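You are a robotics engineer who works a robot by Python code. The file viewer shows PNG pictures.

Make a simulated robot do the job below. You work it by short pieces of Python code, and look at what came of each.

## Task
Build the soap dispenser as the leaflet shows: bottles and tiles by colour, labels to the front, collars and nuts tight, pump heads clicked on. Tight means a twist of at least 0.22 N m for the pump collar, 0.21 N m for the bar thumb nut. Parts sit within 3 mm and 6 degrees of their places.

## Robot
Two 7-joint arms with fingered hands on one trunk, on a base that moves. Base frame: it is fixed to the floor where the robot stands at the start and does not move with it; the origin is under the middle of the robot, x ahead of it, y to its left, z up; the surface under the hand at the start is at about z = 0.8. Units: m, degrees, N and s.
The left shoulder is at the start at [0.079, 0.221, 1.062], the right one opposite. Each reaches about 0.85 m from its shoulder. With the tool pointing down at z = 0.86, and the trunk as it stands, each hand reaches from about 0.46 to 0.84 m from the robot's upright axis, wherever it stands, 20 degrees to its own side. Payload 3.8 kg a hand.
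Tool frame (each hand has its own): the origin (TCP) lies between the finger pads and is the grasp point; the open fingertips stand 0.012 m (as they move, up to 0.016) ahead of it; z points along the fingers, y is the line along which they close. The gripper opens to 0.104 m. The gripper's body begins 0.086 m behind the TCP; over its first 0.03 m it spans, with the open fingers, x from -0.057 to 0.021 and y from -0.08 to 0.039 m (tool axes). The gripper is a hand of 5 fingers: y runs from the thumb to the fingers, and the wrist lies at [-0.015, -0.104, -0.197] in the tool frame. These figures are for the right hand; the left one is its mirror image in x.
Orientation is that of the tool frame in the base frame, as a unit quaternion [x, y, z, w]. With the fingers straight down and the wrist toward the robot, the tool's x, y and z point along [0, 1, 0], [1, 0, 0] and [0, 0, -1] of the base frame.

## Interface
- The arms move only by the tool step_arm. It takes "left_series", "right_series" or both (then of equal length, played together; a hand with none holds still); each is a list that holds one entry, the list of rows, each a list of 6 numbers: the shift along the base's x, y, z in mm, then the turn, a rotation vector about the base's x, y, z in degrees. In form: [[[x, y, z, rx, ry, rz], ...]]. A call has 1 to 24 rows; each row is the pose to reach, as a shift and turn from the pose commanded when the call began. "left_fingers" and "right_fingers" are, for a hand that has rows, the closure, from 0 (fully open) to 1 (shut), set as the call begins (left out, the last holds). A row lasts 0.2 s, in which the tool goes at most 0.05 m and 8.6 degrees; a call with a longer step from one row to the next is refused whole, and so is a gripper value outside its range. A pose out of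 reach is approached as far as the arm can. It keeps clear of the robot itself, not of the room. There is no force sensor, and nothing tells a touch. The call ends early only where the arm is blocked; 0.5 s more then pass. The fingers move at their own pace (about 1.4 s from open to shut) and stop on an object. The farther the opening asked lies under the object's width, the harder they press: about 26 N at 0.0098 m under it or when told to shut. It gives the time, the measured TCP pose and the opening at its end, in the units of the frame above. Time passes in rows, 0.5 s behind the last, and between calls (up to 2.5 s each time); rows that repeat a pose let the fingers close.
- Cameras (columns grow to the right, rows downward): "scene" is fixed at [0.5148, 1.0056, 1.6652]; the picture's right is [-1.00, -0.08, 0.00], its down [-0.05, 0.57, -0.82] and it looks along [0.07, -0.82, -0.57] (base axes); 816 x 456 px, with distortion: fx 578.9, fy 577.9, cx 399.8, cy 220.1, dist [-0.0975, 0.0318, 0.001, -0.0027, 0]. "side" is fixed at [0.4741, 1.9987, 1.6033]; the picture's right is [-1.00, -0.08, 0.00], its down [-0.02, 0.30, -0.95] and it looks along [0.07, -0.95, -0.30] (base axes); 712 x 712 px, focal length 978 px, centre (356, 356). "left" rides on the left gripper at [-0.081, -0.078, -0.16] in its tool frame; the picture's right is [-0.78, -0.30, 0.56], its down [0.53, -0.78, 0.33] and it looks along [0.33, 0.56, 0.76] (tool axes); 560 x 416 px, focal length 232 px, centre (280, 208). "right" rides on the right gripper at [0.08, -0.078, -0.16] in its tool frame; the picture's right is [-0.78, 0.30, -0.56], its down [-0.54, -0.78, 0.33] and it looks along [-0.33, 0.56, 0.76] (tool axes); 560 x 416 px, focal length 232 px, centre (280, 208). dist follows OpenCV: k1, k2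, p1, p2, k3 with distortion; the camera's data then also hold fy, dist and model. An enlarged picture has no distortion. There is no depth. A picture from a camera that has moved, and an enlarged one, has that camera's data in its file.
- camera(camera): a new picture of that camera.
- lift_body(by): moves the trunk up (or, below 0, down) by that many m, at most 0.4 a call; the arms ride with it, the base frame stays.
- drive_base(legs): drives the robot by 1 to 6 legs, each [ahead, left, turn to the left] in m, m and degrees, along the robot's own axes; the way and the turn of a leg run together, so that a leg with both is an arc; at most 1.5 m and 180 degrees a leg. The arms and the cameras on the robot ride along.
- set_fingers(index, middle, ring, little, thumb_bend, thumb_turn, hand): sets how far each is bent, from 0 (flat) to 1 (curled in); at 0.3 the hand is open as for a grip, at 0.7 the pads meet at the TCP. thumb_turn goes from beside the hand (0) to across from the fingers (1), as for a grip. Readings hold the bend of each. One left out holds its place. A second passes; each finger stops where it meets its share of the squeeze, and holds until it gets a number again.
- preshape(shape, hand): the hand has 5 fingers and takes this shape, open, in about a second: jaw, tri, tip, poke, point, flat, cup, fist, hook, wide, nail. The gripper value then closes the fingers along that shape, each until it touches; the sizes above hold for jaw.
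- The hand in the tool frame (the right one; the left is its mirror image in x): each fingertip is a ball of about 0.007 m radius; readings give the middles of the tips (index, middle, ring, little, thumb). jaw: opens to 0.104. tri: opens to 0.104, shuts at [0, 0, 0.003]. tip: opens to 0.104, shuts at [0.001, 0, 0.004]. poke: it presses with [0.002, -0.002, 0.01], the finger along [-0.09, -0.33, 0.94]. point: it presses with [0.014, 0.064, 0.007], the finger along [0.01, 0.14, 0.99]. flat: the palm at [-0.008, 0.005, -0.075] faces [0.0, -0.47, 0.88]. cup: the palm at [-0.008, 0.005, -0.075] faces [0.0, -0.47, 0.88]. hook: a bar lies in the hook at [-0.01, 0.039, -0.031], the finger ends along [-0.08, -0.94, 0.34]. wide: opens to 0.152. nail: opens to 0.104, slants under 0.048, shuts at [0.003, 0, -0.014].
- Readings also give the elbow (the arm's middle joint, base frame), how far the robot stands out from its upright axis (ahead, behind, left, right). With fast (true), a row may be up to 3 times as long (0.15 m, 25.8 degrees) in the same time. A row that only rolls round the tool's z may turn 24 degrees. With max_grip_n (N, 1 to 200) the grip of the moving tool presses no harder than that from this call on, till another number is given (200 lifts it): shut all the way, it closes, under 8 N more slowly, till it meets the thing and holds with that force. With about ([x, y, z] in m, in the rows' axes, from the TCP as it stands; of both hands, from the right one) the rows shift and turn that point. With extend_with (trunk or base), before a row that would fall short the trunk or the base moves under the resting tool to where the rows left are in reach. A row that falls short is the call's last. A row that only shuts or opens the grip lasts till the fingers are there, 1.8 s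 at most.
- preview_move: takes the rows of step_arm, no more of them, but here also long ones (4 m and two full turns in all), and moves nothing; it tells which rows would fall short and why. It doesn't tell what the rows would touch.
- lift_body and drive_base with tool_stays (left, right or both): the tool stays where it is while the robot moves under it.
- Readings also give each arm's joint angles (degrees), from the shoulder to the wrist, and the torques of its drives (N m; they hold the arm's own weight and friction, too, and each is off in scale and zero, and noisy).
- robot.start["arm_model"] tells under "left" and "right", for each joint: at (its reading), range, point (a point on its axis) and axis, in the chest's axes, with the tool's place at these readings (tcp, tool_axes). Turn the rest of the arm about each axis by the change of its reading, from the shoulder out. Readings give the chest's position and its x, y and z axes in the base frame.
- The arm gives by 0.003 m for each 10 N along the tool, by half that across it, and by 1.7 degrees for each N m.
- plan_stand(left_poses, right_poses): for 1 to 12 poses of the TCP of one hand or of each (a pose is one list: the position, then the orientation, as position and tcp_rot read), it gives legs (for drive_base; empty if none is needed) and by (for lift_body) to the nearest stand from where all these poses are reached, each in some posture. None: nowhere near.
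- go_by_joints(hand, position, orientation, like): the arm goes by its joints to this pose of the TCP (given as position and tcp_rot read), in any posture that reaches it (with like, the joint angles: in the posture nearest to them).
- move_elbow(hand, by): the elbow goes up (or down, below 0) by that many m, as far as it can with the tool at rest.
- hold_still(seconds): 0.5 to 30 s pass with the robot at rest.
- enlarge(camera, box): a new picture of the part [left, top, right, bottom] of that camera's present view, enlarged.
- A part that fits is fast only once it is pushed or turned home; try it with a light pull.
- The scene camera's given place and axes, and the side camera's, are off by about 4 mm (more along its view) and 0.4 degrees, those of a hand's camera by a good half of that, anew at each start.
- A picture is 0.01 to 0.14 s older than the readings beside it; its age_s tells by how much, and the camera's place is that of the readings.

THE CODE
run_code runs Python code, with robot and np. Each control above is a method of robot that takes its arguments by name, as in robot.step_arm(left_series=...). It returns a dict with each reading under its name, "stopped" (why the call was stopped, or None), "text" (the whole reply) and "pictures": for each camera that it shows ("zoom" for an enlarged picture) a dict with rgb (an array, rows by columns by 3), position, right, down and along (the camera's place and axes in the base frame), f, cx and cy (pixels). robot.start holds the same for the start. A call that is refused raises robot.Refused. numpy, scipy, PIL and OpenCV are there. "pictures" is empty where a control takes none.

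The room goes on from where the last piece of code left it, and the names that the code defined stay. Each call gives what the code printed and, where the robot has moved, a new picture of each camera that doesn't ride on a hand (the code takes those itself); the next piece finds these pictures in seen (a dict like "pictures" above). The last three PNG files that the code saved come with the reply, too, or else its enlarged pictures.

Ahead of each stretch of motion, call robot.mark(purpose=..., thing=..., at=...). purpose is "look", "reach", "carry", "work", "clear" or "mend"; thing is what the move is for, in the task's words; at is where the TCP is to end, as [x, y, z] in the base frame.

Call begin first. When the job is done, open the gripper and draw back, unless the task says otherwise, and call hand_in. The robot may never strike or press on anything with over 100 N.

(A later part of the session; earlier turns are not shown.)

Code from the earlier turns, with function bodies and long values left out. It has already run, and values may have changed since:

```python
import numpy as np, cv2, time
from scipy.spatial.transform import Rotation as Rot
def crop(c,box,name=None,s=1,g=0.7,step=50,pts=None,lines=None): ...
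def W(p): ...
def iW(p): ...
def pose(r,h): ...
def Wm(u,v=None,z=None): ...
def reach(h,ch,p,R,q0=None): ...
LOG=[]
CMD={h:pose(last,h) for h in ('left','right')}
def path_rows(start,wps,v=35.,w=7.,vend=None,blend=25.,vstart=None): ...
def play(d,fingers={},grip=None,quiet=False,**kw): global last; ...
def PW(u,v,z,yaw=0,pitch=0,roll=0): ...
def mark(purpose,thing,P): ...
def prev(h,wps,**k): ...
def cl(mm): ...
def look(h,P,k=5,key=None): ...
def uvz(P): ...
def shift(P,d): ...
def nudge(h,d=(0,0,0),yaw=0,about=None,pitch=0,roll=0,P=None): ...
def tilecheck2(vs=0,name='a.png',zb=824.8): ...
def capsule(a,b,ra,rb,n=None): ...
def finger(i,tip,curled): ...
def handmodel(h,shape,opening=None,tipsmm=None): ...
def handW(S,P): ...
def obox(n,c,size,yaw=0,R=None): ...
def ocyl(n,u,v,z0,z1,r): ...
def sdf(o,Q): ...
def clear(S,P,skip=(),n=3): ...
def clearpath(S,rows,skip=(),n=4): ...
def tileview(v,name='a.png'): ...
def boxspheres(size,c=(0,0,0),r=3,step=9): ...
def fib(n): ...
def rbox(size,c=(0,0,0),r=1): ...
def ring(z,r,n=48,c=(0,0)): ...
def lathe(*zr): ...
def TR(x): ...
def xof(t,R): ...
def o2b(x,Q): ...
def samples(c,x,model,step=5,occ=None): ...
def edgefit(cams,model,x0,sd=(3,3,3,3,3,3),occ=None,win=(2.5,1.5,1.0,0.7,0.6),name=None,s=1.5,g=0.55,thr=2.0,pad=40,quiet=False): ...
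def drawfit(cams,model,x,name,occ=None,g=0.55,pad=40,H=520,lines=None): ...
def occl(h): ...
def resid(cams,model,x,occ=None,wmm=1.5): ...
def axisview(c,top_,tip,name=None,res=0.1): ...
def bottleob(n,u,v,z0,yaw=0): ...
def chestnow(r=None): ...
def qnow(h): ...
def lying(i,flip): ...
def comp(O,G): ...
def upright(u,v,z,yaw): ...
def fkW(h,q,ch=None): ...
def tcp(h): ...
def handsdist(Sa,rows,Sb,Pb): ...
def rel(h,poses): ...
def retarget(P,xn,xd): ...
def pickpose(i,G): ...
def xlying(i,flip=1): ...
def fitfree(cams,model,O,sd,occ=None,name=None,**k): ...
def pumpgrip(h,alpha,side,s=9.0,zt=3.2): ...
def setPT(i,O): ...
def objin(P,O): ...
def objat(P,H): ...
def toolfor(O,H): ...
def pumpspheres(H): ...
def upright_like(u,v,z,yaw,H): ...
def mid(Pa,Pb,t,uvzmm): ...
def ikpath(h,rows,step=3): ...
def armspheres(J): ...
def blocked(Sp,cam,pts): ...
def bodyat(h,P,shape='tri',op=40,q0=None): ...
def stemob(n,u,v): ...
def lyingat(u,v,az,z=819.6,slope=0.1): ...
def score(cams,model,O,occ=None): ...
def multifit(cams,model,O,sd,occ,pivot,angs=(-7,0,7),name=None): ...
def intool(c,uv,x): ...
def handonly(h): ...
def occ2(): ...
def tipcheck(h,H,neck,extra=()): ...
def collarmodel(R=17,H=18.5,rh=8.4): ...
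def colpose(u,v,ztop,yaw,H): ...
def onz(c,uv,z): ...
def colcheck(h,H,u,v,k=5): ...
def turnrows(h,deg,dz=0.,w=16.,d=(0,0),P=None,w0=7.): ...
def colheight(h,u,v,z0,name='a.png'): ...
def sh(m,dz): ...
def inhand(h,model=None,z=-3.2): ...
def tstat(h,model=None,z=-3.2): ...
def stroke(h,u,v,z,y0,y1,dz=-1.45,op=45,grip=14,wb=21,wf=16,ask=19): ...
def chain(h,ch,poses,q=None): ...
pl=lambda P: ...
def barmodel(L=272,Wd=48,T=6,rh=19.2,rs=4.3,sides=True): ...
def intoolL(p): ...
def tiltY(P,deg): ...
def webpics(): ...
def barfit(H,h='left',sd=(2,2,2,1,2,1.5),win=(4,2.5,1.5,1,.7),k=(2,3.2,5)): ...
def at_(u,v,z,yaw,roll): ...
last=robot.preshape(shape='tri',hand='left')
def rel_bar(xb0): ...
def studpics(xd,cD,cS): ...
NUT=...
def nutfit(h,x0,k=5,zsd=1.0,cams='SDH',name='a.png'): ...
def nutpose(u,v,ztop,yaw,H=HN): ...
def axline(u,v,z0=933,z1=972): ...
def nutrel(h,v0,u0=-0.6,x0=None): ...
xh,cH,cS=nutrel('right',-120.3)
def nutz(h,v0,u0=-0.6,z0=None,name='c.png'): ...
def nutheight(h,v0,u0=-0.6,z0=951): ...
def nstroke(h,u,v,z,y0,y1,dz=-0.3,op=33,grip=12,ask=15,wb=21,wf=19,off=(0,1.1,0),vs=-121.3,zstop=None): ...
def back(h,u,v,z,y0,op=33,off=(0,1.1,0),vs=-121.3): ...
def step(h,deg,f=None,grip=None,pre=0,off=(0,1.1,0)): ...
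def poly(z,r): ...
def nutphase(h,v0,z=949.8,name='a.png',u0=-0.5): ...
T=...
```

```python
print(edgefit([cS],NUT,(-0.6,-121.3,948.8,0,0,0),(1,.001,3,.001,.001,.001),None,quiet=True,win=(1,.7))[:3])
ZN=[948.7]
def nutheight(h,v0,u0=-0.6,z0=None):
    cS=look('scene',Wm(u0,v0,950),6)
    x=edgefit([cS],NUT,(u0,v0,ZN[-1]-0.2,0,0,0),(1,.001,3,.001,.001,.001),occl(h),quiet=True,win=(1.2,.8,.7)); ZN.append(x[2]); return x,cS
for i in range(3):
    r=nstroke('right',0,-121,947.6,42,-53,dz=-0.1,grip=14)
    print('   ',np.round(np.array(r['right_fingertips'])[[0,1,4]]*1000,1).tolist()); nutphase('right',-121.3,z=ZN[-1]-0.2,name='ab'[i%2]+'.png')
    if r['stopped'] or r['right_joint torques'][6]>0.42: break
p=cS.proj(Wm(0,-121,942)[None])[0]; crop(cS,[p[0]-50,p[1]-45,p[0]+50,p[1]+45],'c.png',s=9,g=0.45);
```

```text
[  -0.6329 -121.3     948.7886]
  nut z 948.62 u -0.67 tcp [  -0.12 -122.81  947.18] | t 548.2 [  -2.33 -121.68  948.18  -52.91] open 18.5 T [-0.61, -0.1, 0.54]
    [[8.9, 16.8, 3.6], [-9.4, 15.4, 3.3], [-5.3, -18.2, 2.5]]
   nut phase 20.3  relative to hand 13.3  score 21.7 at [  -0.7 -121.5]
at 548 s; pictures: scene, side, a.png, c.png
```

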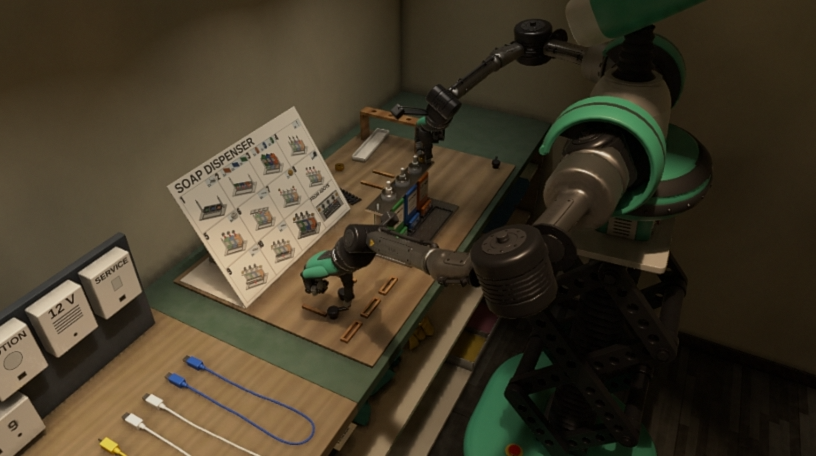

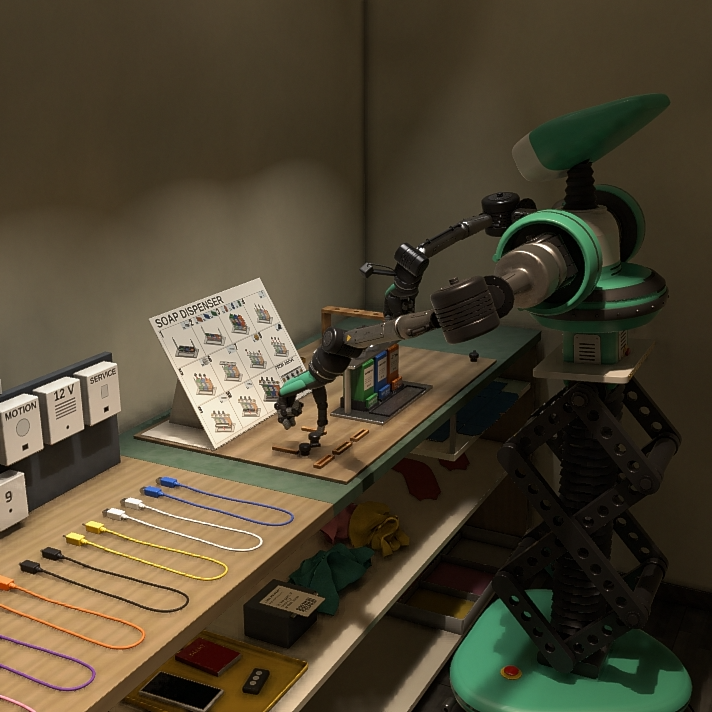

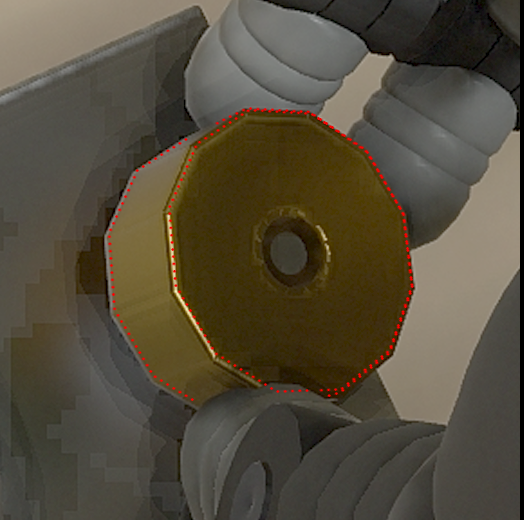

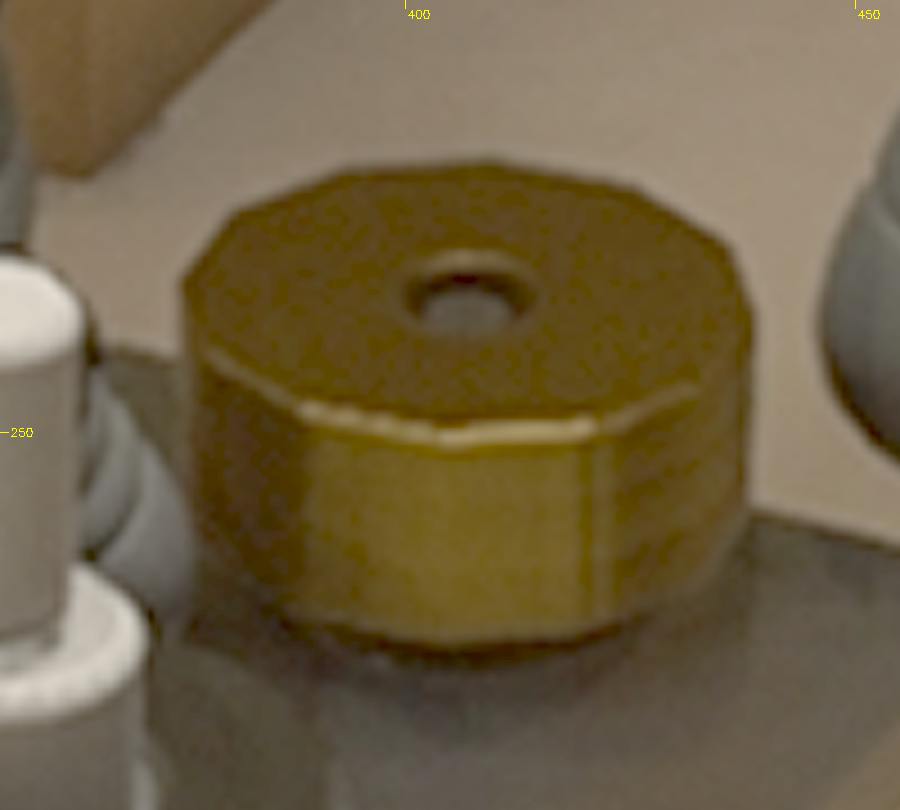

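```python
back('right',0.2,-120.8,947.3,10)
p0=nutphase('right',-121.3,z=948.4,name='a.png')
T,F=step('right',-5,f=8,grip=30,pre=3); nutphase('right',-121.3,z=948.4,name='b.png')
while T<0.62 and uvz(CMD['right'])[3]>-30 and F[4][0]>-6: T,F=step('right',-5); nutphase('right',-121.3,z=948.4,name='c.png')
```

```text
nut z 948.52 u -0.65 tcp [  -1.03 -121.67  947.58   10.13] T7 0.32
   nut phase 20.3  relative to hand 10.1  score 22.5 at [  -0.4 -121.5]
yaw 5.0 (5.2) [  -2.26 -120.56  946.68] T [-0.61, -0.1, 0.29] idx [ 8.6 17.4  3.4] mid [-10.2  17.8   3.2] th [ -2.1 -16.    2.5] op 20.2
   nut phase 20.8  relative to hand 15.6  score 22.0 at [   0.6 -121.4]
yaw -0.0 (0.4) [  -1.54 -119.17  947.18] T [-0.92, -0.17, 0.36] idx [ 8.7 15.9  3.1] mid [-10.2  17.8   3.2] th [ -2.6 -16.9   2.1] op 19.8
   nut phase 21.0  relative to hand 20.7  score 24.6 at [  -0.9 -121.5]
yaw -5.0 (-4.5) [  -1.35 -119.1   947.38] T [-0.76, -0.49, 0.31] idx [ 8.7 15.9  3.1] mid [-10.2  17.8   3.2] th [ -3.9 -17.6   2.4] op 19.4
   nut phase 19.9  relative to hand 24.4  score 23.3 at [  -0.  -121.5]
yaw -10.0 (-9.4) [  -1.24 -118.83  947.38] T [-0.67, -0.62, 0.49] idx [ 9.5 15.1  2.6] mid [-10.2  17.8   3.2] th [ -3.9 -17.6   2.4] op 19.3
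   nut phase 14.5  relative to hand 24.0  score 23.6 at [  -0.7 -120. ]
yaw -15.0 (-14.6) [  -1.09 -119.2   947.58] T [-0.76, -0.52, 0.48] idx [ 9.5 15.8  2.5] mid [-9.4 17.1  4.6] th [ -3.9 -17.6   2.4] op 18.3
   nut phase 12.8  relative to hand 27.3  score 23.7 at [  -0.6 -122. ]
yaw -20.0 (-19.1) [  -1.23 -119.37  946.58] T [-0.82, -0.73, 0.6] idx [ 8.7 16.   3.1] mid [-9.4 17.4  3.3] th [ -3.2 -16.9   2.5] op 18.5
   nut phase 7.4  relative to hand 26.7  score 24.0 at [   0.2 -120.4]
yaw -25.0 (-24.2) [  -1.51 -119.49  946.68] T [-0.4, -0.73, 0.5] idx [ 8.7 16.   3.1] mid [-9.4 17.4  3.3] th [ -3.2 -16.9   2.5] op 18.5
   nut phase 3.5  relative to hand 27.7  score 22.8 at [   0.2 -121.4]
yaw -30.0 (-29.5) [  -1.98 -123.81  945.28] T [-0.71, 0.57, 0.71] idx [ 7.9 18.   5. ] mid [-8.3 13.9  2.2] th [  0.4 -16.7   1.5] op 19.1
   nut phase 1.2  relative to hand 0.8  score 23.5 at [  -1.1 -122. ]
at 557 s; pictures: scene, side, a.png, b.png, c.png
```

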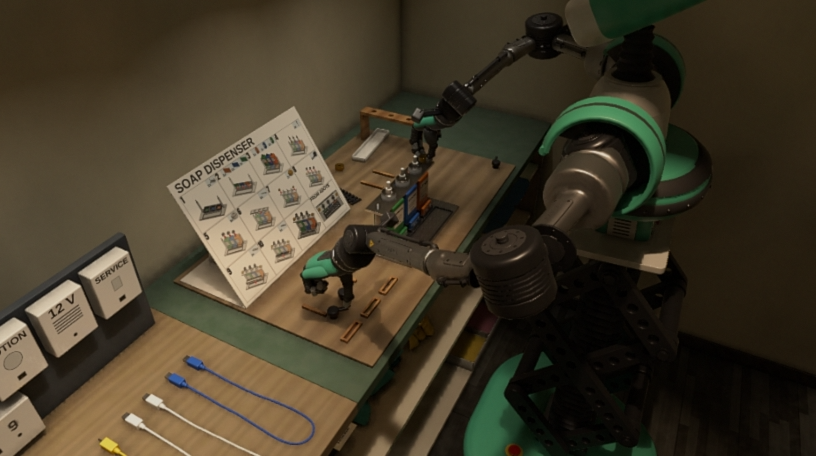

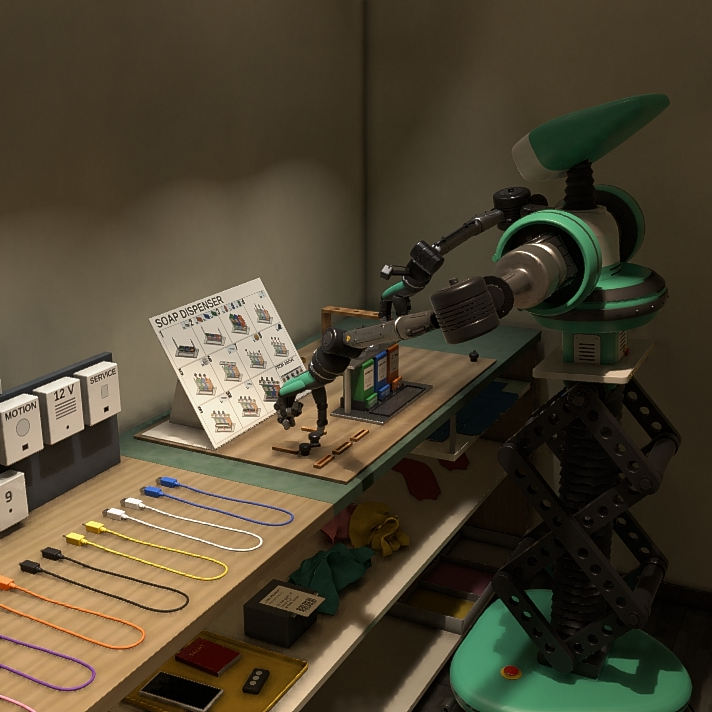

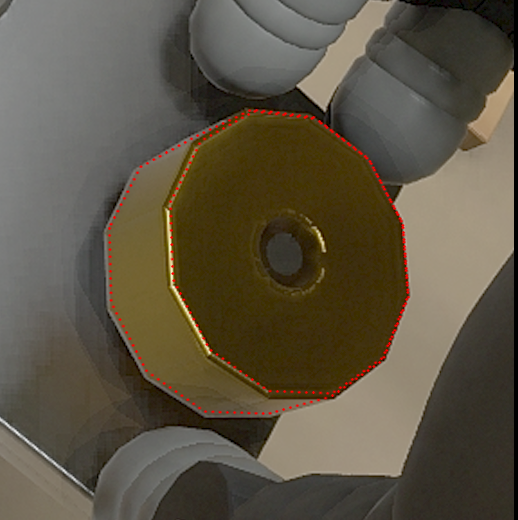

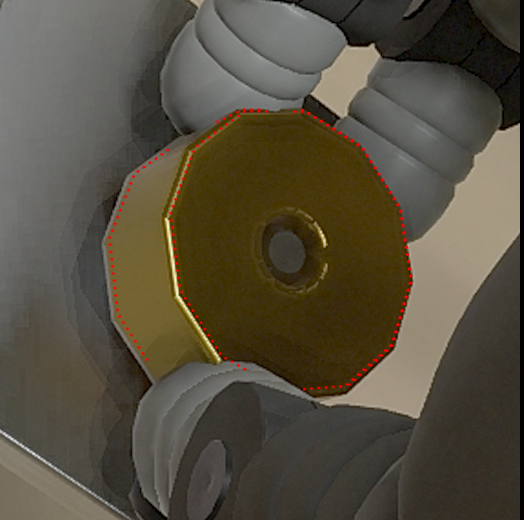

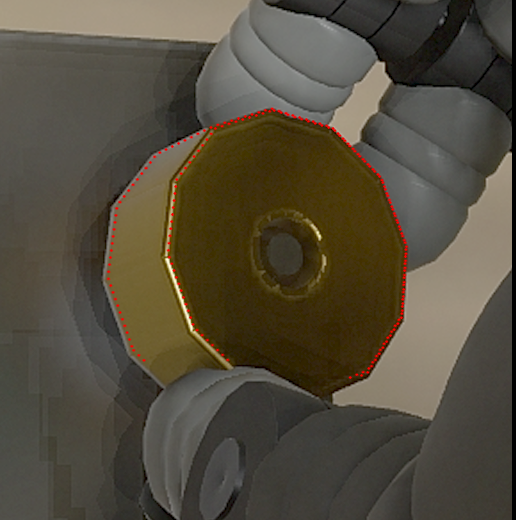

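```python
def wristgeo(h,r):
    m=robot.start['arm_model'][h]; q=np.radians(np.array(r[h+'_joint angles'])-np.array(m['at'])); ch=chestnow(r)
    R=np.eye(3); t=np.zeros(3); A=[];Pn=[]
    for i in range(7):
        a=R@np.array(m['axis'][i]); p=R@np.array(m['point'][i])+t; A.append(a); Pn.append(p)
        Ri=Rot.from_rotvec(a/np.linalg.norm(a)*q[i]).as_matrix(); R=Ri@R; t=Ri@(t-p)+p
    T=R@np.array(m['tcp'])+t; Rt=R@np.array(m['tool_axes']).T
    return np.array(A)@ch[1].T,(np.array(Pn)-T)@ch[1].T,ch[1]@Rt   # axes, points relative to the TCP, tool axes (base frame)
def gravrow(h,r,j):
    A,Pn,Rt=wristgeo(h,r); g=np.array([0,0,-9.81])
    # torque to hold: -a.((c-p) x m g); c-p = (tcp-p)+Rt c0 ; unknown m, m*c0
    return np.r_[-A[j]@np.cross(-Pn[j],g),[-A[j]@np.cross(Rt[:,k],g) for k in range(3)],1]
def wristfit(h,ok):
    L=[r for r in LOG if ok(r)]; seenq=set(); U=[]
    for r in L:
        k=tuple(np.round(r[h+'_joint angles'],0))
        if k not in seenq: seenq.add(k); U.append(r)
    co={}
    for j in (4,5,6):
        X=np.array([gravrow(h,r,j) for r in U]); y=np.array([r[h+'_joint torques'][j] for r in U])
        w=np.ones(len(y))
        for it in range(8):
            c=np.linalg.lstsq(np.vstack([X*w[:,None],np.diag([.02,.02,.02,.02,.02])]),np.r_[y*w,np.zeros(5)],rcond=None)[0]; e=y-X@c; w=1/np.sqrt(1+(e/0.1)**2)
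        co[j]=c; print(h,j,len(y),np.round(c,3),'mad %.3f'%np.median(np.abs(e)))
    return co
CO={}
CO['right']=wristfit('right',lambda r:r['right_opening']>0.032 and not(0.028<r['right_opening']<0.031))
def twist(h,r,off=(0,0.001,0.005)):
    A,Pn,Rt=wristgeo(h,r); e=np.array([r[h+'_joint torques'][j]-gravrow(h,r,j)@CO[h][j] for j in (4,5,6)])
    c=Rt@np.array(off); d=c-Pn[5]; d/=np.linalg.norm(d); e1=Rt[:,0]-d*(d@Rt[:,0]); e1/=np.linalg.norm(e1); e2=np.cross(d,e1)
    J=np.array([[A[j]@np.cross(c-Pn[j],e1),A[j]@np.cross(c-Pn[j],e2),A[j]@Rt[:,2]] for j in (4,5,6)])
    return np.linalg.solve(J,e)   # force across (2), clockwise twist
for r in LOG[-62:]:
    if r['right_opening']<0.026: print('%.1f'%r['t'],'yaw %.0f'%uvz(pose(r,'right'))[3],'T7',r['right_joint torques'][6],np.round(twist('right',r),2))
```

```text
right 4 45 [0.015 0.006 0.052 0.056 0.045] mad 0.023
right 5 45 [ 0.013  0.002  0.061  0.045 -0.018] mad 0.025
right 6 45 [-0.     0.016  0.008 -0.006  0.228] mad 0.017
442.0 yaw 40 T7 0.36 [-0.2  -0.14  0.06]
442.8 yaw 40 T7 0.33 [-0.27  0.52  0.01]
443.9 yaw 40 T7 0.33 [ 0.05 -0.73  0.02]
444.8 yaw 40 T7 0.29 [-0.39 -1.05 -0.  ]
447.0 yaw -52 T7 0.27 [-1.28 -1.14  0.01]
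453.1 yaw -53 T7 0.23 [-1.91  0.62 -0.04]
458.9 yaw -53 T7 0.3 [-1.12 -1.15  0.04]
464.6 yaw -53 T7 0.27 [-1.5  -1.01  0.02]
470.3 yaw -53 T7 0.29 [-0.11 -0.67 -0.02]
476.2 yaw -53 T7 0.25 [-0.43 -1.84 -0.04]
481.9 yaw -53 T7 0.26 [-2.3   0.02  0.03]
487.6 yaw -53 T7 0.31 [-0.63 -0.62  0.02]
493.6 yaw -53 T7 0.36 [0.16 0.01 0.04]
500.7 yaw -53 T7 0.39 [0.42 1.8  0.03]
505.4 yaw 12 T7 0.4 [-0.29  2.45  0.06]
506.2 yaw -9 T7 0.45 [1.07 1.97 0.07]
507.0 yaw -19 T7 0.38 [-0.75  1.52  0.08]
507.7 yaw -27 T7 0.41 [-0.18  1.45  0.09]
508.2 yaw -36 T7 0.45 [1.75 0.49 0.07]
508.9 yaw -52 T7 0.38 [0.16 0.23 0.06]
514.1 yaw 17 T7 0.31 [-2.35  2.65  0.04]
514.6 yaw 3 T7 0.36 [-1.51  2.59  0.07]
515.2 yaw -11 T7 0.34 [-1.36  2.54  0.04]
515.7 yaw -25 T7 0.42 [-0.64  3.78  0.08]
516.4 yaw -39 T7 0.4 [-1.44  3.33  0.1 ]
517.1 yaw -53 T7 0.51 [1.69 3.51 0.09]
521.6 yaw 26 T7 0.35 [-0.05 -0.13  0.04]
522.3 yaw 14 T7 0.31 [-1.83  1.01  0.05]
522.9 yaw 2 T7 0.34 [-0.59  0.79  0.03]
523.6 yaw -10 T7 0.29 [-1.23 -0.66  0.03]
524.2 yaw -22 T7 0.31 [-2.13  0.96  0.07]
524.9 yaw -34 T7 0.32 [-2.32  1.22  0.08]
525.5 yaw -46 T7 0.35 [-1.49  1.37  0.08]
531.1 yaw -53 T7 0.31 [ 0.34  0.36 -0.04]
536.9 yaw -53 T7 0.29 [-0.35  0.59 -0.04]
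542.8 yaw -53 T7 0.29 [-0.61 -0.68 -0.  ]
548.2 yaw -53 T7 0.54 [ 1.93 -0.2   0.18]
552.7 yaw 5 T7 0.29 [-1.11  0.76 -0.  ]
553.4 yaw 0 T7 0.36 [-1.08  2.28  0.05]
554.1 yaw -4 T7 0.31 [-2.08  1.38  0.05]
554.7 yaw -9 T7 0.49 [-1.79  1.28  0.27]
555.3 yaw -15 T7 0.48 [-1.12  1.67  0.22]
556.0 yaw -19 T7 0.6 [-1.24  2.22  0.36]
556.6 yaw -24 T7 0.5 [-1.66  0.45  0.29]
557.4 yaw -29 T7 0.71 [ 4.4  -0.2   0.28]
at 557 s; pictures: none, as the robot has not moved
```

```python
back('right',0.0,-121.0,947.0,8)
p0=nutphase('right',-121.3,z=948.4,name='a.png')
T,F=step('right',-13,f=8,grip=32,pre=3); print('   twist',np.round(twist('right',last),2)); nutphase('right',-121.3,z=948.4,name='b.png')
while twist('right',last)[2]<0.35 and uvz(CMD['right'])[3]>-24 and F[4][0]>-6.5 and abs(twist('right',last)[0])<4:
    T,F=step('right',-5); print('   twist',np.round(twist('right',last),2)); nutphase('right',-121.3,z=948.4,name='c.png')
```

```text
nut z 948.54 u -0.49 tcp [  -0.63 -120.31  947.08    8.02] T7 0.36
   nut phase 4.1  relative to hand 26.2  score 21.2 at [  -0.6 -123.3]
yaw -5.0 (-5.0) [  -1.72 -120.55  945.98] T [-0.47, -0.28, 0.37] idx [ 9.7 16.   4.1] mid [-8.8 16.6  2.9] th [ -4.7 -17.    2.5] op 18.2
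   twist [-1.01  0.14  0.1 ]
   nut phase 1.8  relative to hand 6.8  score 23.1 at [   0.4 -122.3]
yaw -10.0 (-9.5) [  -1.8  -121.13  945.68] T [-0.13, -0.34, 0.36] idx [ 9.2 16.1  4. ] mid [-9.6 16.   3. ] th [ -4.7 -17.    2.5] op 18.4
   twist [-1.11 -1.37  0.12]
   nut phase 1.5  relative to hand 11.0  score 23.4 at [   0.9 -121.7]
yaw -15.0 (-14.6) [  -1.98 -120.44  945.88] T [-0.22, -0.77, 0.36] idx [ 9.2 16.1  4. ] mid [-8.4 16.9  2.4] th [ -1.7 -17.1   2.2] op 18.3
   twist [-2.67 -0.66  0.18]
   nut phase 1.1  relative to hand 15.6  score 21.8 at [  -0.2 -121.3]
yaw -20.0 (-19.3) [  -1.93 -120.31  946.18] T [-0.15, -1.18, 0.37] idx [ 9.2 16.1  4. ] mid [-9.7 17.7  4.6] th [ -3.1 -15.7   1.8] op 18.2
   twist [-4.17 -0.4   0.26]
   nut phase 1.0  relative to hand 20.3  score 24.2 at [  -1.2 -121.9]
at 563 s; pictures: scene, side, a.png, b.png, c.png
```

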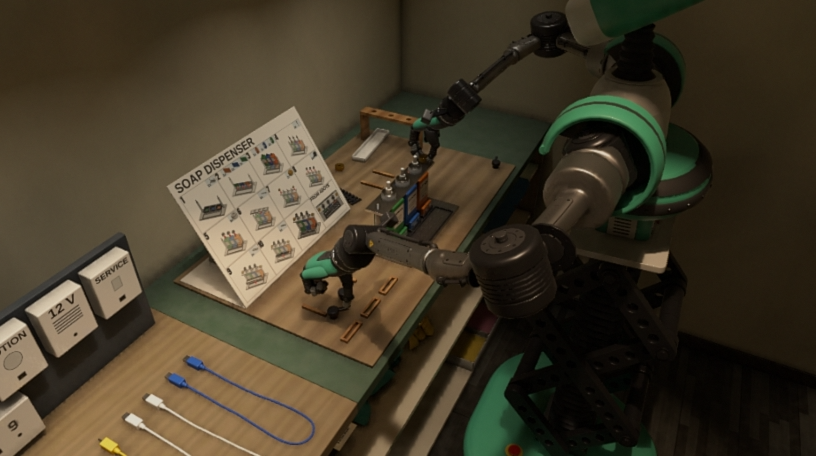

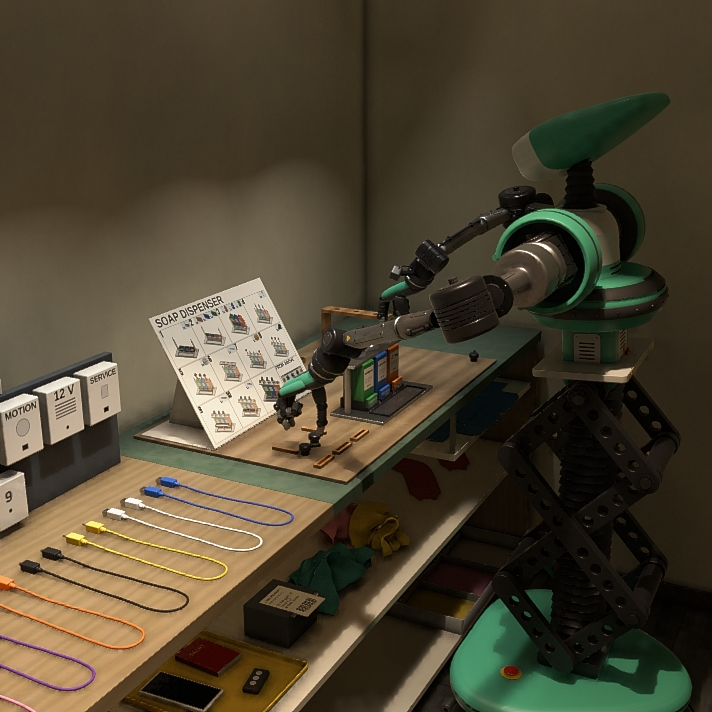

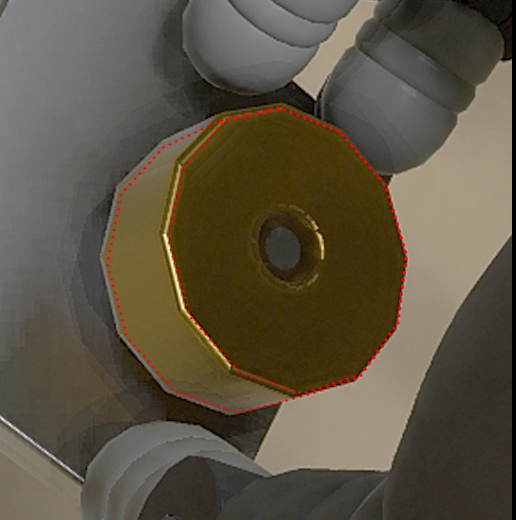

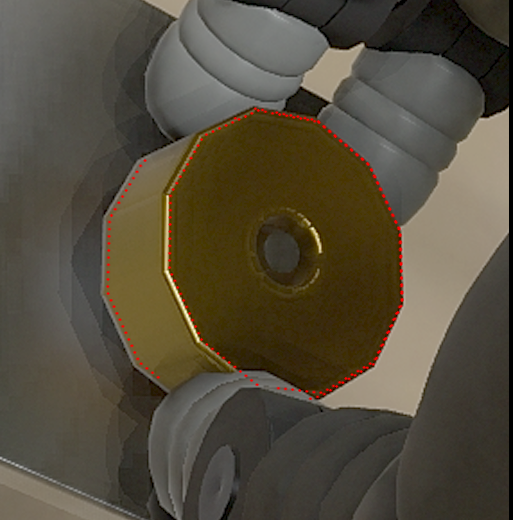

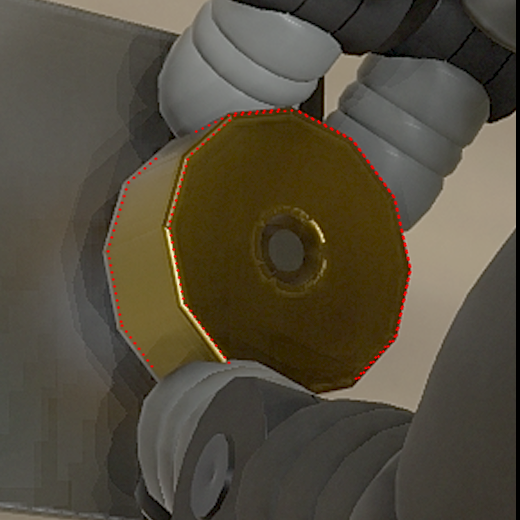

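```python
for i in range(2):
    T,F=step('right',-4.5); tw=twist('right',last); print('   twist',np.round(tw,2)); nutphase('right',-121.3,z=948.4,name='c.png')
    if tw[2]>0.33 or abs(tw[0])>6: break
```

```text
yaw -24.5 (-24.2) [  -1.56 -118.86  946.98] T [-0.2, -0.92, 0.41] idx [ 9.2 16.1  4. ] mid [-9.7 17.7  4.6] th [ -3.1 -15.7   1.8] op 18.2
   twist [-2.87 -0.22  0.25]
   nut phase 1.1  relative to hand 25.2  score 24.2 at [  -0.3 -121.3]
yaw -29.0 (-28.5) [  -2.45 -120.1   948.08] T [-0.33, -0.71, 0.54] idx [10.9 15.4  4.1] mid [-11.5  14.8   3.3] th [ -2.3 -16.2   1.4] op 17.2
   twist [-1.39  0.2   0.33]
   nut phase 0.8  relative to hand 29.3  score 22.9 at [  -0.7 -120.9]
at 564 s; pictures: scene, side, c.png
```

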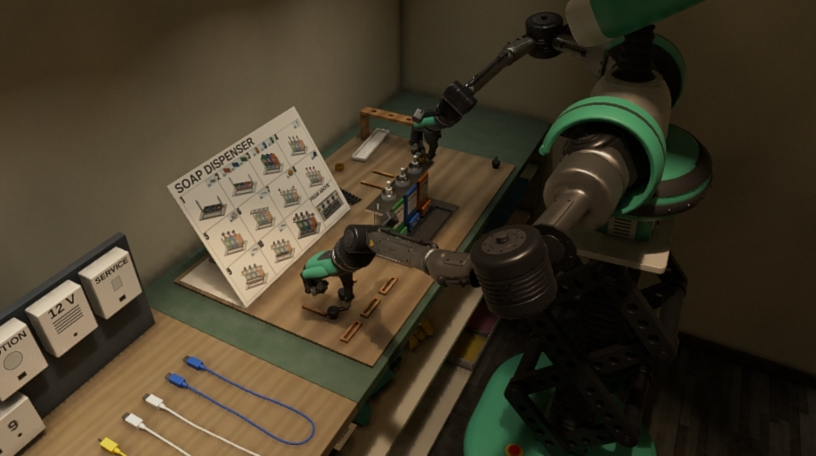

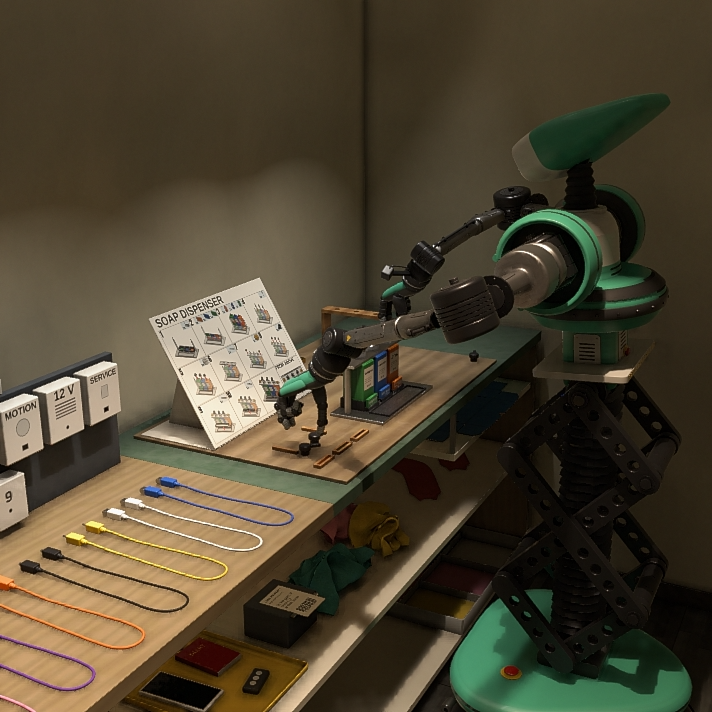

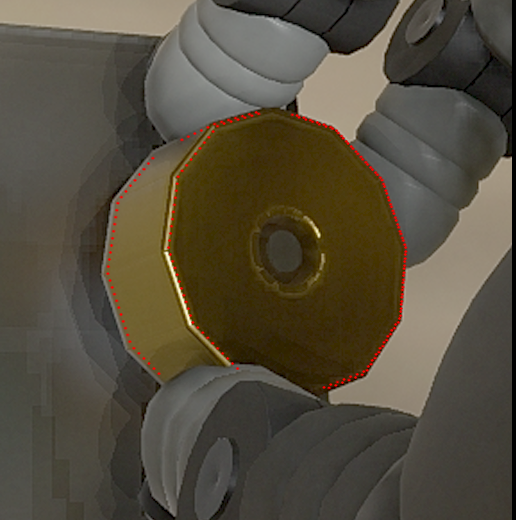

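```python
cS=look('scene',Wm(286.8,-158.9,820),6); cD=look('side',Wm(286.8,-158.9,820),6)
xn=edgefit([cS,cD],NUT,(286.8,-158.9,824,0,0,0),(3,3,.6,.001,.001,.001),None,name='a.png',pad=60)
ch=chestnow(); print('chest',iW(ch[0])*1000, last['trunk travel left (down, up)'],last['robot x, y, heading'],last['stands out'])
for pt in (0,8,15):
    out=[]
    for y in (-30,-15,0,15,30):
        P=PW(xn[0],xn[1],822.5,y,pt); q2,e,m,J=reach('right',ch,P[0],P[1],qnow('right')); out.append('%d: m%.0f e%.0f c%.0f'%(y,m,e*1000,clear(handmodel('right','tri',40),P,skip=('nutL','board'),n=1)[0][0]))
    print('pitch',pt,out)
def pl(P): return [float(a) for a in np.r_[P[0],P[1].as_quat()]]
print(robot.plan_stand(right_poses=[pl(PW(xn[0],xn[1],822.5,0))])['text'][:400])
print(robot.plan_stand(right_poses=[pl(PW(xn[0],xn[1],822.5,0)),pl(PW(0,121,950,40)),pl(PW(0,121,950,120)),pl(PW(0,121,950,-15)),pl(PW(263,-240,822,0))])['text'][:400])
```

```text
fit [ 286.81 -160.33  823.53    0.      0.      0.  ] sd [0.31 0.48 0.27 0.   0.   0.  ] n [57, 37]
chest [-497.5078  -20.6149 1218.7793] [-0.29, 0.166] [0.1537, -0.0031, -22.4] [0.536, 0.376, 0.573, 0.433]
pitch 0 ['-30: m7 e64 c22', '-15: m7 e61 c38', '0: m7 e62 c65', '15: m21 e86 c96', '30: m0 e98 c127']
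pitch 8 ['-30: m7 e50 c11', '-15: m7 e44 c38', '0: m19 e52 c72', '15: m21 e41 c107', '30: m0 e83 c110']
pitch 15 ['-30: m7 e40 c5', '-15: m7 e28 c40', '0: m14 e26 c78', '15: m4 e37 c100', '30: m3 e45 c90']
legs: [[0.075, 0.0, 0.0]]
by: -0.2
legs: [[0.075, 0.0, 0.0]]
by: -0.2
at 564 s; pictures: scene, side, a.png
```

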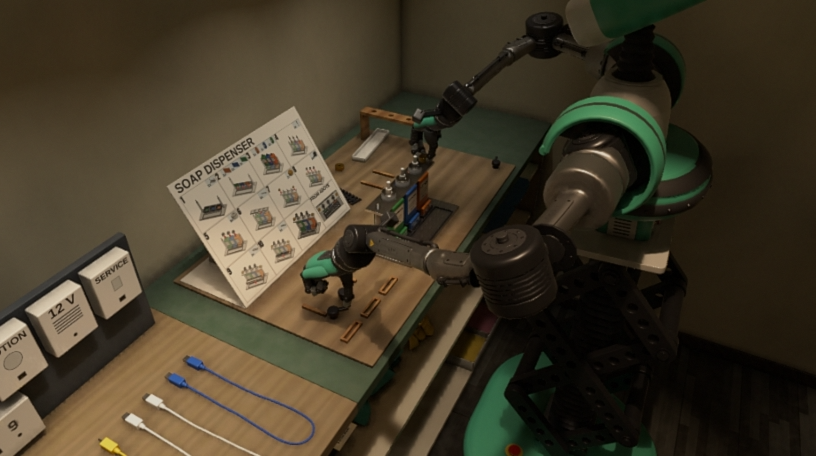

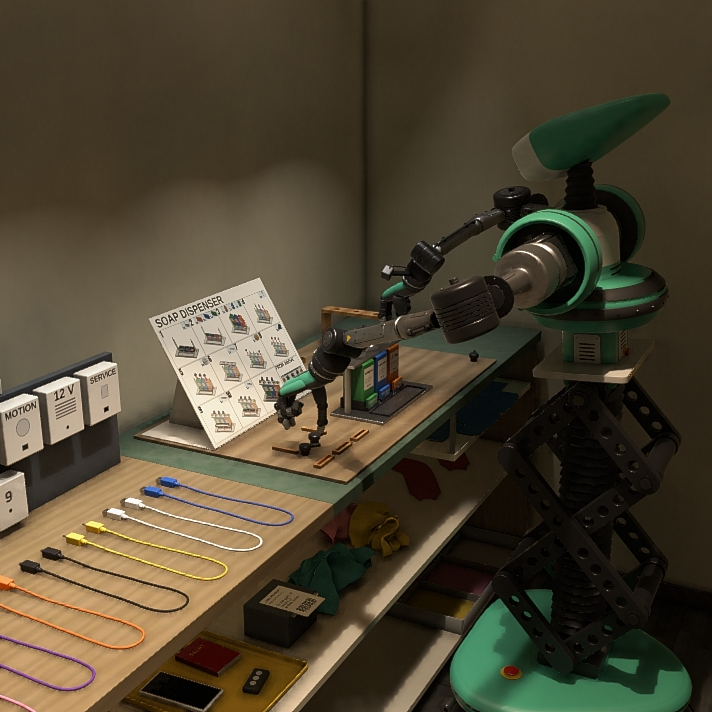

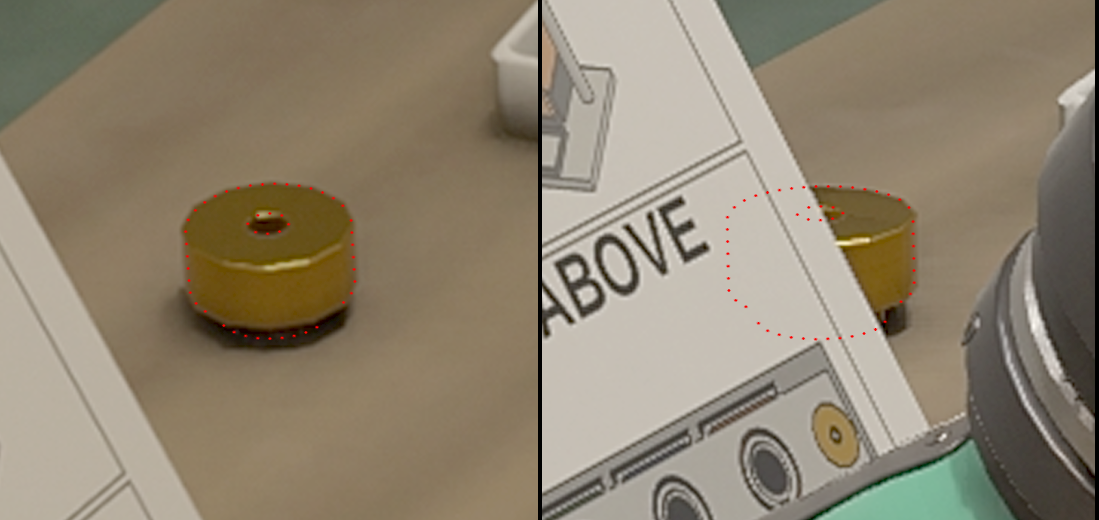

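```python
def chestlocal(r):
    x,y,hd=r['robot x, y, heading']; Rz=Rot.from_euler('z',hd,degrees=True); c=chestnow(r)
    return Rz.inv().apply(c[0]-[x,y,0]), (Rz.inv()*Rot.from_matrix(c[1]))
seen_=set()
for r in [robot.start]+LOG:
    p,R=chestlocal(r); k=round(p[2],2)
    if k not in seen_: seen_.add(k); print(np.round(p,3),np.round(R.as_rotvec(degrees=True),1),r['trunk travel left (down, up)'])
p0,R0=chestlocal(robot.start); x_,y_,hd=last['robot x, y, heading']; Rz=Rot.from_euler('z',hd,degrees=True)
chlow=(Rz.apply(p0)+[x_,y_,0],(Rz*R0).as_matrix())
for pt in (0,5):
    out=[]
    for y in (-15,0,15,30):
        P=PW(xn[0],xn[1],822.5,y,pt); q2,e,m,J=reach('right',chlow,P[0],P[1],qnow('right')); out.append('%d: m%.0f e%.0f q4 %.0f el%s'%(y,m,e*1000,np.degrees(q2[3]),np.round(iW(J[3])*1000)))
    print('pitch',pt,out)
P=CMD['left']; q2,e,m,J=reach('left',chlow,P[0],P[1],qnow('left')); print('left',m,e,np.round(np.degrees(q2)),np.round(iW(J[3])*1000))
prev('right',[shift(CMD['right'],(0,0,30)),PW(150,-160,960,0),PW(xn[0],xn[1],822.5,0)])
```

```text
[ 0.038 -0.002  1.072] [ 0.  14.1 -0.2] [-0.15, 0.306]
[-0.014 -0.001  1.219] [ 0.   4.2 -0.2] [-0.29, 0.166]
[-0.012 -0.001  1.215] [-0.   4.4 -0.2] [-0.29, 0.166]
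pitch 0 ['-15: m37 e0 q4 44 el[-117. -284. 1039.]', '0: m41 e0 q4 46 el[-121. -303. 1037.]', '15: m41 e0 q4 43 el[-122. -307. 1035.]', '30: m30 e0 q4 32 el[-119. -291. 1033.]']
pitch 5 ['-15: m41 e0 q4 52 el[-121. -303. 1035.]', '0: m45 e0 q4 55 el[-127. -325. 1034.]', '15: m47 e0 q4 52 el[-129. -333. 1032.]', '30: m41 e0 q4 43 el[-127. -324. 1027.]']
left 17.26444002546812 1.4039448614389229e-07 [ 77. 102. -65. 127.  78. -51.  26.] [-435.  491. 1090.]
right hand would fall short: row 11, 12, 13 (row 11: the arm is stretched; short by 0.02 m and 0.0 degrees; the last pose is in reach with the trunk moved by -0.2 m; with extend_with the robot looks for a place from which the rows are in reach)
right fingertips at the last pose, as now bent (base frame): [[0.829, -0.426, 0.819], [0.82, -0.446, 0.82], [0.796, -0.453, 0.889], [0.79, -0.462, 0.893], [0.794, -0.426, 0.821]]
at 564 s; pictures: scene, side
```

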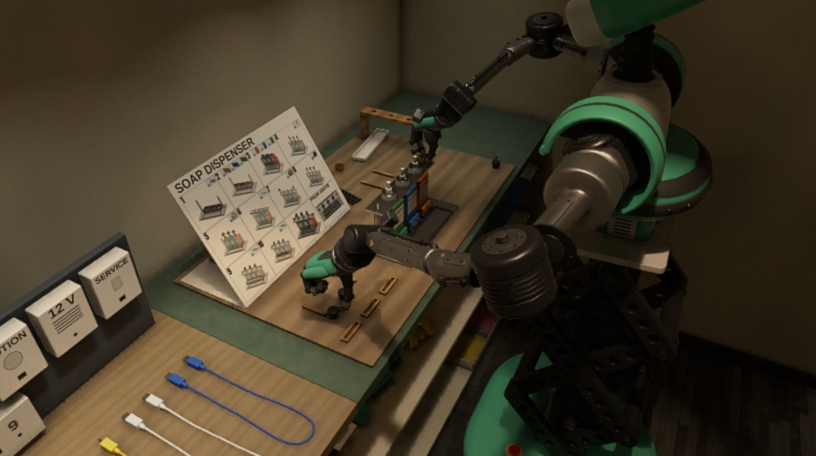

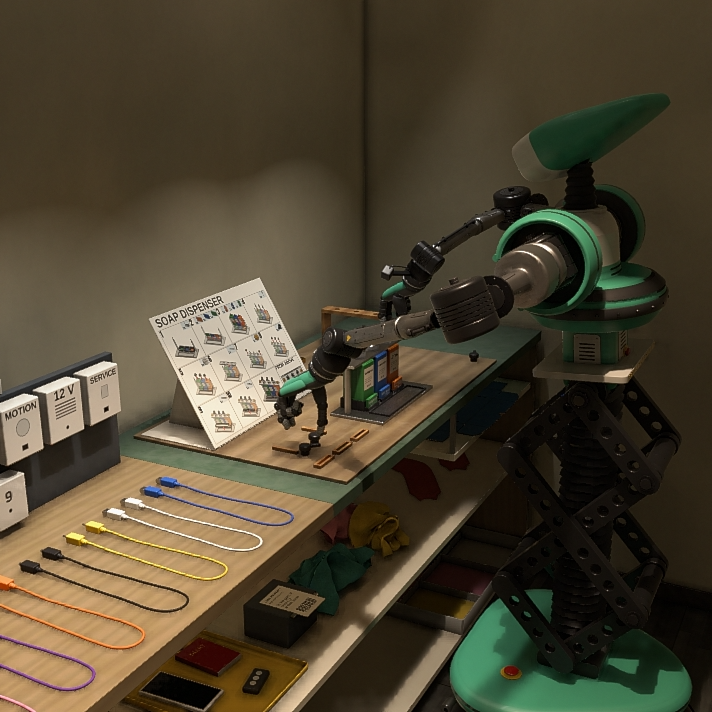

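```python
for nm,ch in (('low',chlow),('high',chestnow())):
  for h,ys in (('right',range(-30,151,15)),('left',range(60,-151,-15))):
    q=qnow(h); out=[]
    for y in ys:
        P=PW(0,121,949,y); q,e,m,J=reach(h,ch,P[0],P[1],q); out.append('%d:m%.0f%s'%(y,m,'!' if e>2e-3 else ''))
    print(nm,h,' '.join(out))
q=qnow('right')
for y in (-15,30,75,120):
    P=PW(0,121,949,y); q,e,m,J=reach('right',chestnow(),P[0],P[1],q); print(y,np.round(np.degrees(q)),'elbow',np.round(iW(J[3])*1000),'wrist',np.round(iW(J[5])*1000),'to left hand',handsdist(handmodel('right','tri',30),[P],handonly('left'),CMD['left']))
print('left elbow',iW(np.array(last['left_elbow']))*1000)
```

```text
low right -30:m13 -15:m19 0:m25 15:m30 30:m35 45:m37 60:m38 75:m38 90:m35 105:m31 120:m26 135:m19 150:m11
low left 60:m9 45:m15 30:m19 15:m16 0:m15 -15:m15 -30:m18 -45:m22 -60:m28 -75:m34 -90:m35 -105:m27 -120:m20 -135:m14 -150:m8
high right -30:m12 -15:m18 0:m24 15:m29 30:m33 45:m35 60:m36 75:m34 90:m31 105:m25 120:m18 135:m0 150:m0!
high left 60:m8 45:m19 30:m26 15:m26 0:m25 -15:m26 -30:m29 -45:m33 -60:m39 -75:m46 -90:m44 -105:m34 -120:m26 -135:m19 -150:m14
-15 [ 91.  -5. -99.  78.  52. -88. 102.] elbow [-170. -185. 1197.] wrist [-105.  134. 1146.] to left hand 65.1
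30 [ 88.  10. -94.  89.  52. -63.  59.] elbow [-167. -261. 1180.] wrist [ -83.   56. 1146.] to left hand 100.5
75 [ 82.  12. -86.  78.  85. -53. -11.] elbow [-172. -272. 1157.] wrist [ -13.   16. 1146.] to left hand 134.3
120 [ 81.  -5. -77.  44. 106. -80. -76.] elbow [-176. -186. 1155.] wrist [  65.   38. 1146.] to left hand 127.4
left elbow [-411.2349  488.643  1192.9793]
at 564 s; pictures: none, as the robot has not moved
```

```python
def scan(h,ch,u,v,z,ys,pt=0,label=''):
    q=qnow(h); out=[]
    for y in ys:
        P=PW(u,v,z,y,pt); q,e,m,J=reach(h,ch,P[0],P[1],q); out.append('%d:m%.0f%s(e%.0f)'%(y,m,'!' if e>2e-3 else '',J[3][2]*1000))
    print(label,h,' '.join(out))
for nm,ch in (('low',chlow),('high',chestnow())):
    print(nm)
    scan('left',ch,-24,354,824,range(45,-61,-15),label='head2'); scan('left',ch,-13,296,824,range(45,-61,-15),label='head1')
    scan('left',ch,0,68,1000,range(30,-106,-15),label='stem L'); scan('left',ch,0,0,1000,range(30,-106,-15),label='stem M')
    scan('right',ch,-110,-389,824,range(-45,136,20),label='head3'); scan('right',ch,0,-68,1000,range(-45,106,15),label='stem R')
    scan('right',ch,-70,0,835,range(-30,106,15),label='tray seat')
```

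```text
low
head2 left 45:m14(e1053) 30:m13(e1068) 15:m14(e1082) 0:m16(e1091) -15:m21(e1094) -30:m27(e1088) -45:m33(e1077) -60:m40(e1064)
head1 left 45:m13(e1031) 30:m11(e1043) 15:m11(e1054) 0:m13(e1064) -15:m17(e1069) -30:m22(e1068) -45:m28(e1062) -60:m34(e1051)
stem L left 30:m13(e1182) 15:m21(e1173) 0:m22(e1150) -15:m21(e1127) -30:m23(e1108) -45:m26(e1094) -60:m31(e1083) -75:m37(e1074) -90:m33(e1070) -105:m26(e1073)
stem M left 30:m14(e1203) 15:m22(e1197) 0:m28(e1174) -15:m27(e1149) -30:m27(e1126) -45:m30(e1107) -60:m34(e1092) -75:m40(e1080) -90:m36(e1074) -105:m29(e1074)
head3 right -45:m0!(e1068) -25:m0!(e1091) -5:m0!(e1111) 15:m6(e1122) 35:m13(e1106) 55:m21(e1088) 75:m28(e1078) 95:m35(e1070) 115:m24(e1059) 135:m13(e1048)
stem R right -45:m13(e1228) -30:m18(e1216) -15:m22(e1193) 0:m25(e1166) 15:m24(e1141) 30:m25(e1119) 45:m28(e1102) 60:m32(e1088) 75:m38(e1078) 90:m35(e1073) 105:m28(e1074)
tray seat right -30:m18(e1139) -15:m20(e1139) 0:m16(e1118) 15:m13(e1089) 30:m13(e1063) 45:m14(e1043) 60:m17(e1030) 75:m22(e1018) 90:m28(e1006) 105:m34(e995)
high
head2 left 45:m35(e1143) 30:m34(e1152) 15:m35(e1161) 0:m37(e1168) -15:m42(e1170) -30:m47(e1165) -45:m54(e1151) -60:m52(e1130)
head1 left 45:m36(e1122) 30:m33(e1130) 15:m33(e1139) 0:m35(e1147) -15:m38(e1152) -30:m43(e1152) -45:m50(e1142) -60:m57(e1125)
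stem L left 30:m16(e1204) 15:m28(e1219) 0:m26(e1212) -15:m26(e1201) -30:m28(e1191) -45:m32(e1183) -60:m38(e1173) -75:m45(e1163) -90:m43(e1157) -105:m34(e1158)
stem M left 30:m14(e1213) 15:m27(e1236) 0:m33(e1228) -15:m32(e1212) -30:m33(e1198) -45:m36(e1186) -60:m41(e1175) -75:m47(e1163) -90:m45(e1155) -105:m37(e1156)
head3 right -45:m18(e1183) -25:m18(e1196) -5:m20(e1210) 15:m26(e1218) 35:m33(e1215) 55:m41(e1199) 75:m41(e1175) 95:m45(e1147) 115:m30(e1128) 135:m21(e1126)
stem R right -45:m19(e1277) -30:m25(e1276) -15:m31(e1258) 0:m30(e1235) 15:m29(e1215) 30:m30(e1199) 45:m34(e1187) 60:m39(e1176) 75:m46(e1164) 90:m45(e1156) 105:m36(e1157)
tray seat right -30:m20(e1134) -15:m26(e1121) 0:m34(e1106) 15:m32(e1094) 30:m32(e1089) 45:m34(e1089) 60:m37(e1091) 75:m43(e1090) 90:m49(e1082) 105:m52(e1075)
at 564 s; pictures: none, as the robot has not moved
```

```python
ocyl('nutR',-0.6,-121.3,933,948.5,13.8); ocyl('nutL',286.8,-160,807.5,823.5,13.8)
P=nudge('right',(0,0,0),yaw=7); A=PW(232,-160,985,0)
wp=[shift(P,(0,0,28)),A]
rows=[P,P]+path_rows(P,wp,v=42,w=6,vstart=8,blend=20)
print(robot.preview_move(right_series=[rel('right',rows)])['text'][:120])
print(clearpath(handmodel('right','tri',40),path_rows(P,wp,v=6,w=2,blend=20),n=4))
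mark('reach','bar thumb nut',Wm(286.8,-160,822.5))
r=play({'right':rows},{'right':cl(40)})
L0=pose(last,'left')
r=robot.lift_body(by=-0.12,tool_stays='left'); print(r['stopped'],r['text'][:300]); last=r; LOG.append(r)
print(uvz(L0),uvz(pose(r,'left')),uvz(pose(r,'right')),iW(chestnow()[0])*1000)
```

```text
every row is in reach
right fingertips at the last pose, as now bent (base frame): [[0.779, -0.405, 0.982], [0.769, -0.4
[(4.9, 'bar', (0, -26, 5), 0), (5.4, 'nutR', (0, -26, 5), 0), (16.0, 'studR', (0, -26, 5), 8), (17.6, 'b_orange', (0, -26, 5), 0)]
right uvz [ 231.6 -160.3  984.2] yaw/pitch/roll [-0.  -0.2  0.1] open 0.0403 tri q [93.5, 19.4, -96.4, 48.8, 72.5, -53.5, 37.5]
   err mm [-0.4 -0.3 -0.8] deg [ 0.13  0.19 -0.02] t 566.9
None t: 569.4
left_position: [0.7223, 0.1647, 0.8723]
left_tcp_rot: [0.856, 0.517, 0.001, 0.002]
left_opening: 0.0613
left_shape: tri
left_bend: [0.47, 0.47, 0.95, 0.96, 0.46, 1.0]
left_fingertips: [[-0.0087, 0.0379, 0.004], [0.0091, 0.0371, 0.0045], [0.025, -0.0065, -0.055], [0.0362, -0.0078, -0.0622], 
[-23.57 355.13 870.58  -5.01   0.2   -0.12] [-24.07 355.03 871.58  -5.01   0.26  -0.02] [ 231.75 -159.49  865.68   -0.12    0.06    0.1 ] [-456.7017  -19.6791 1093.1793]
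at 569 s; pictures: scene, side
```

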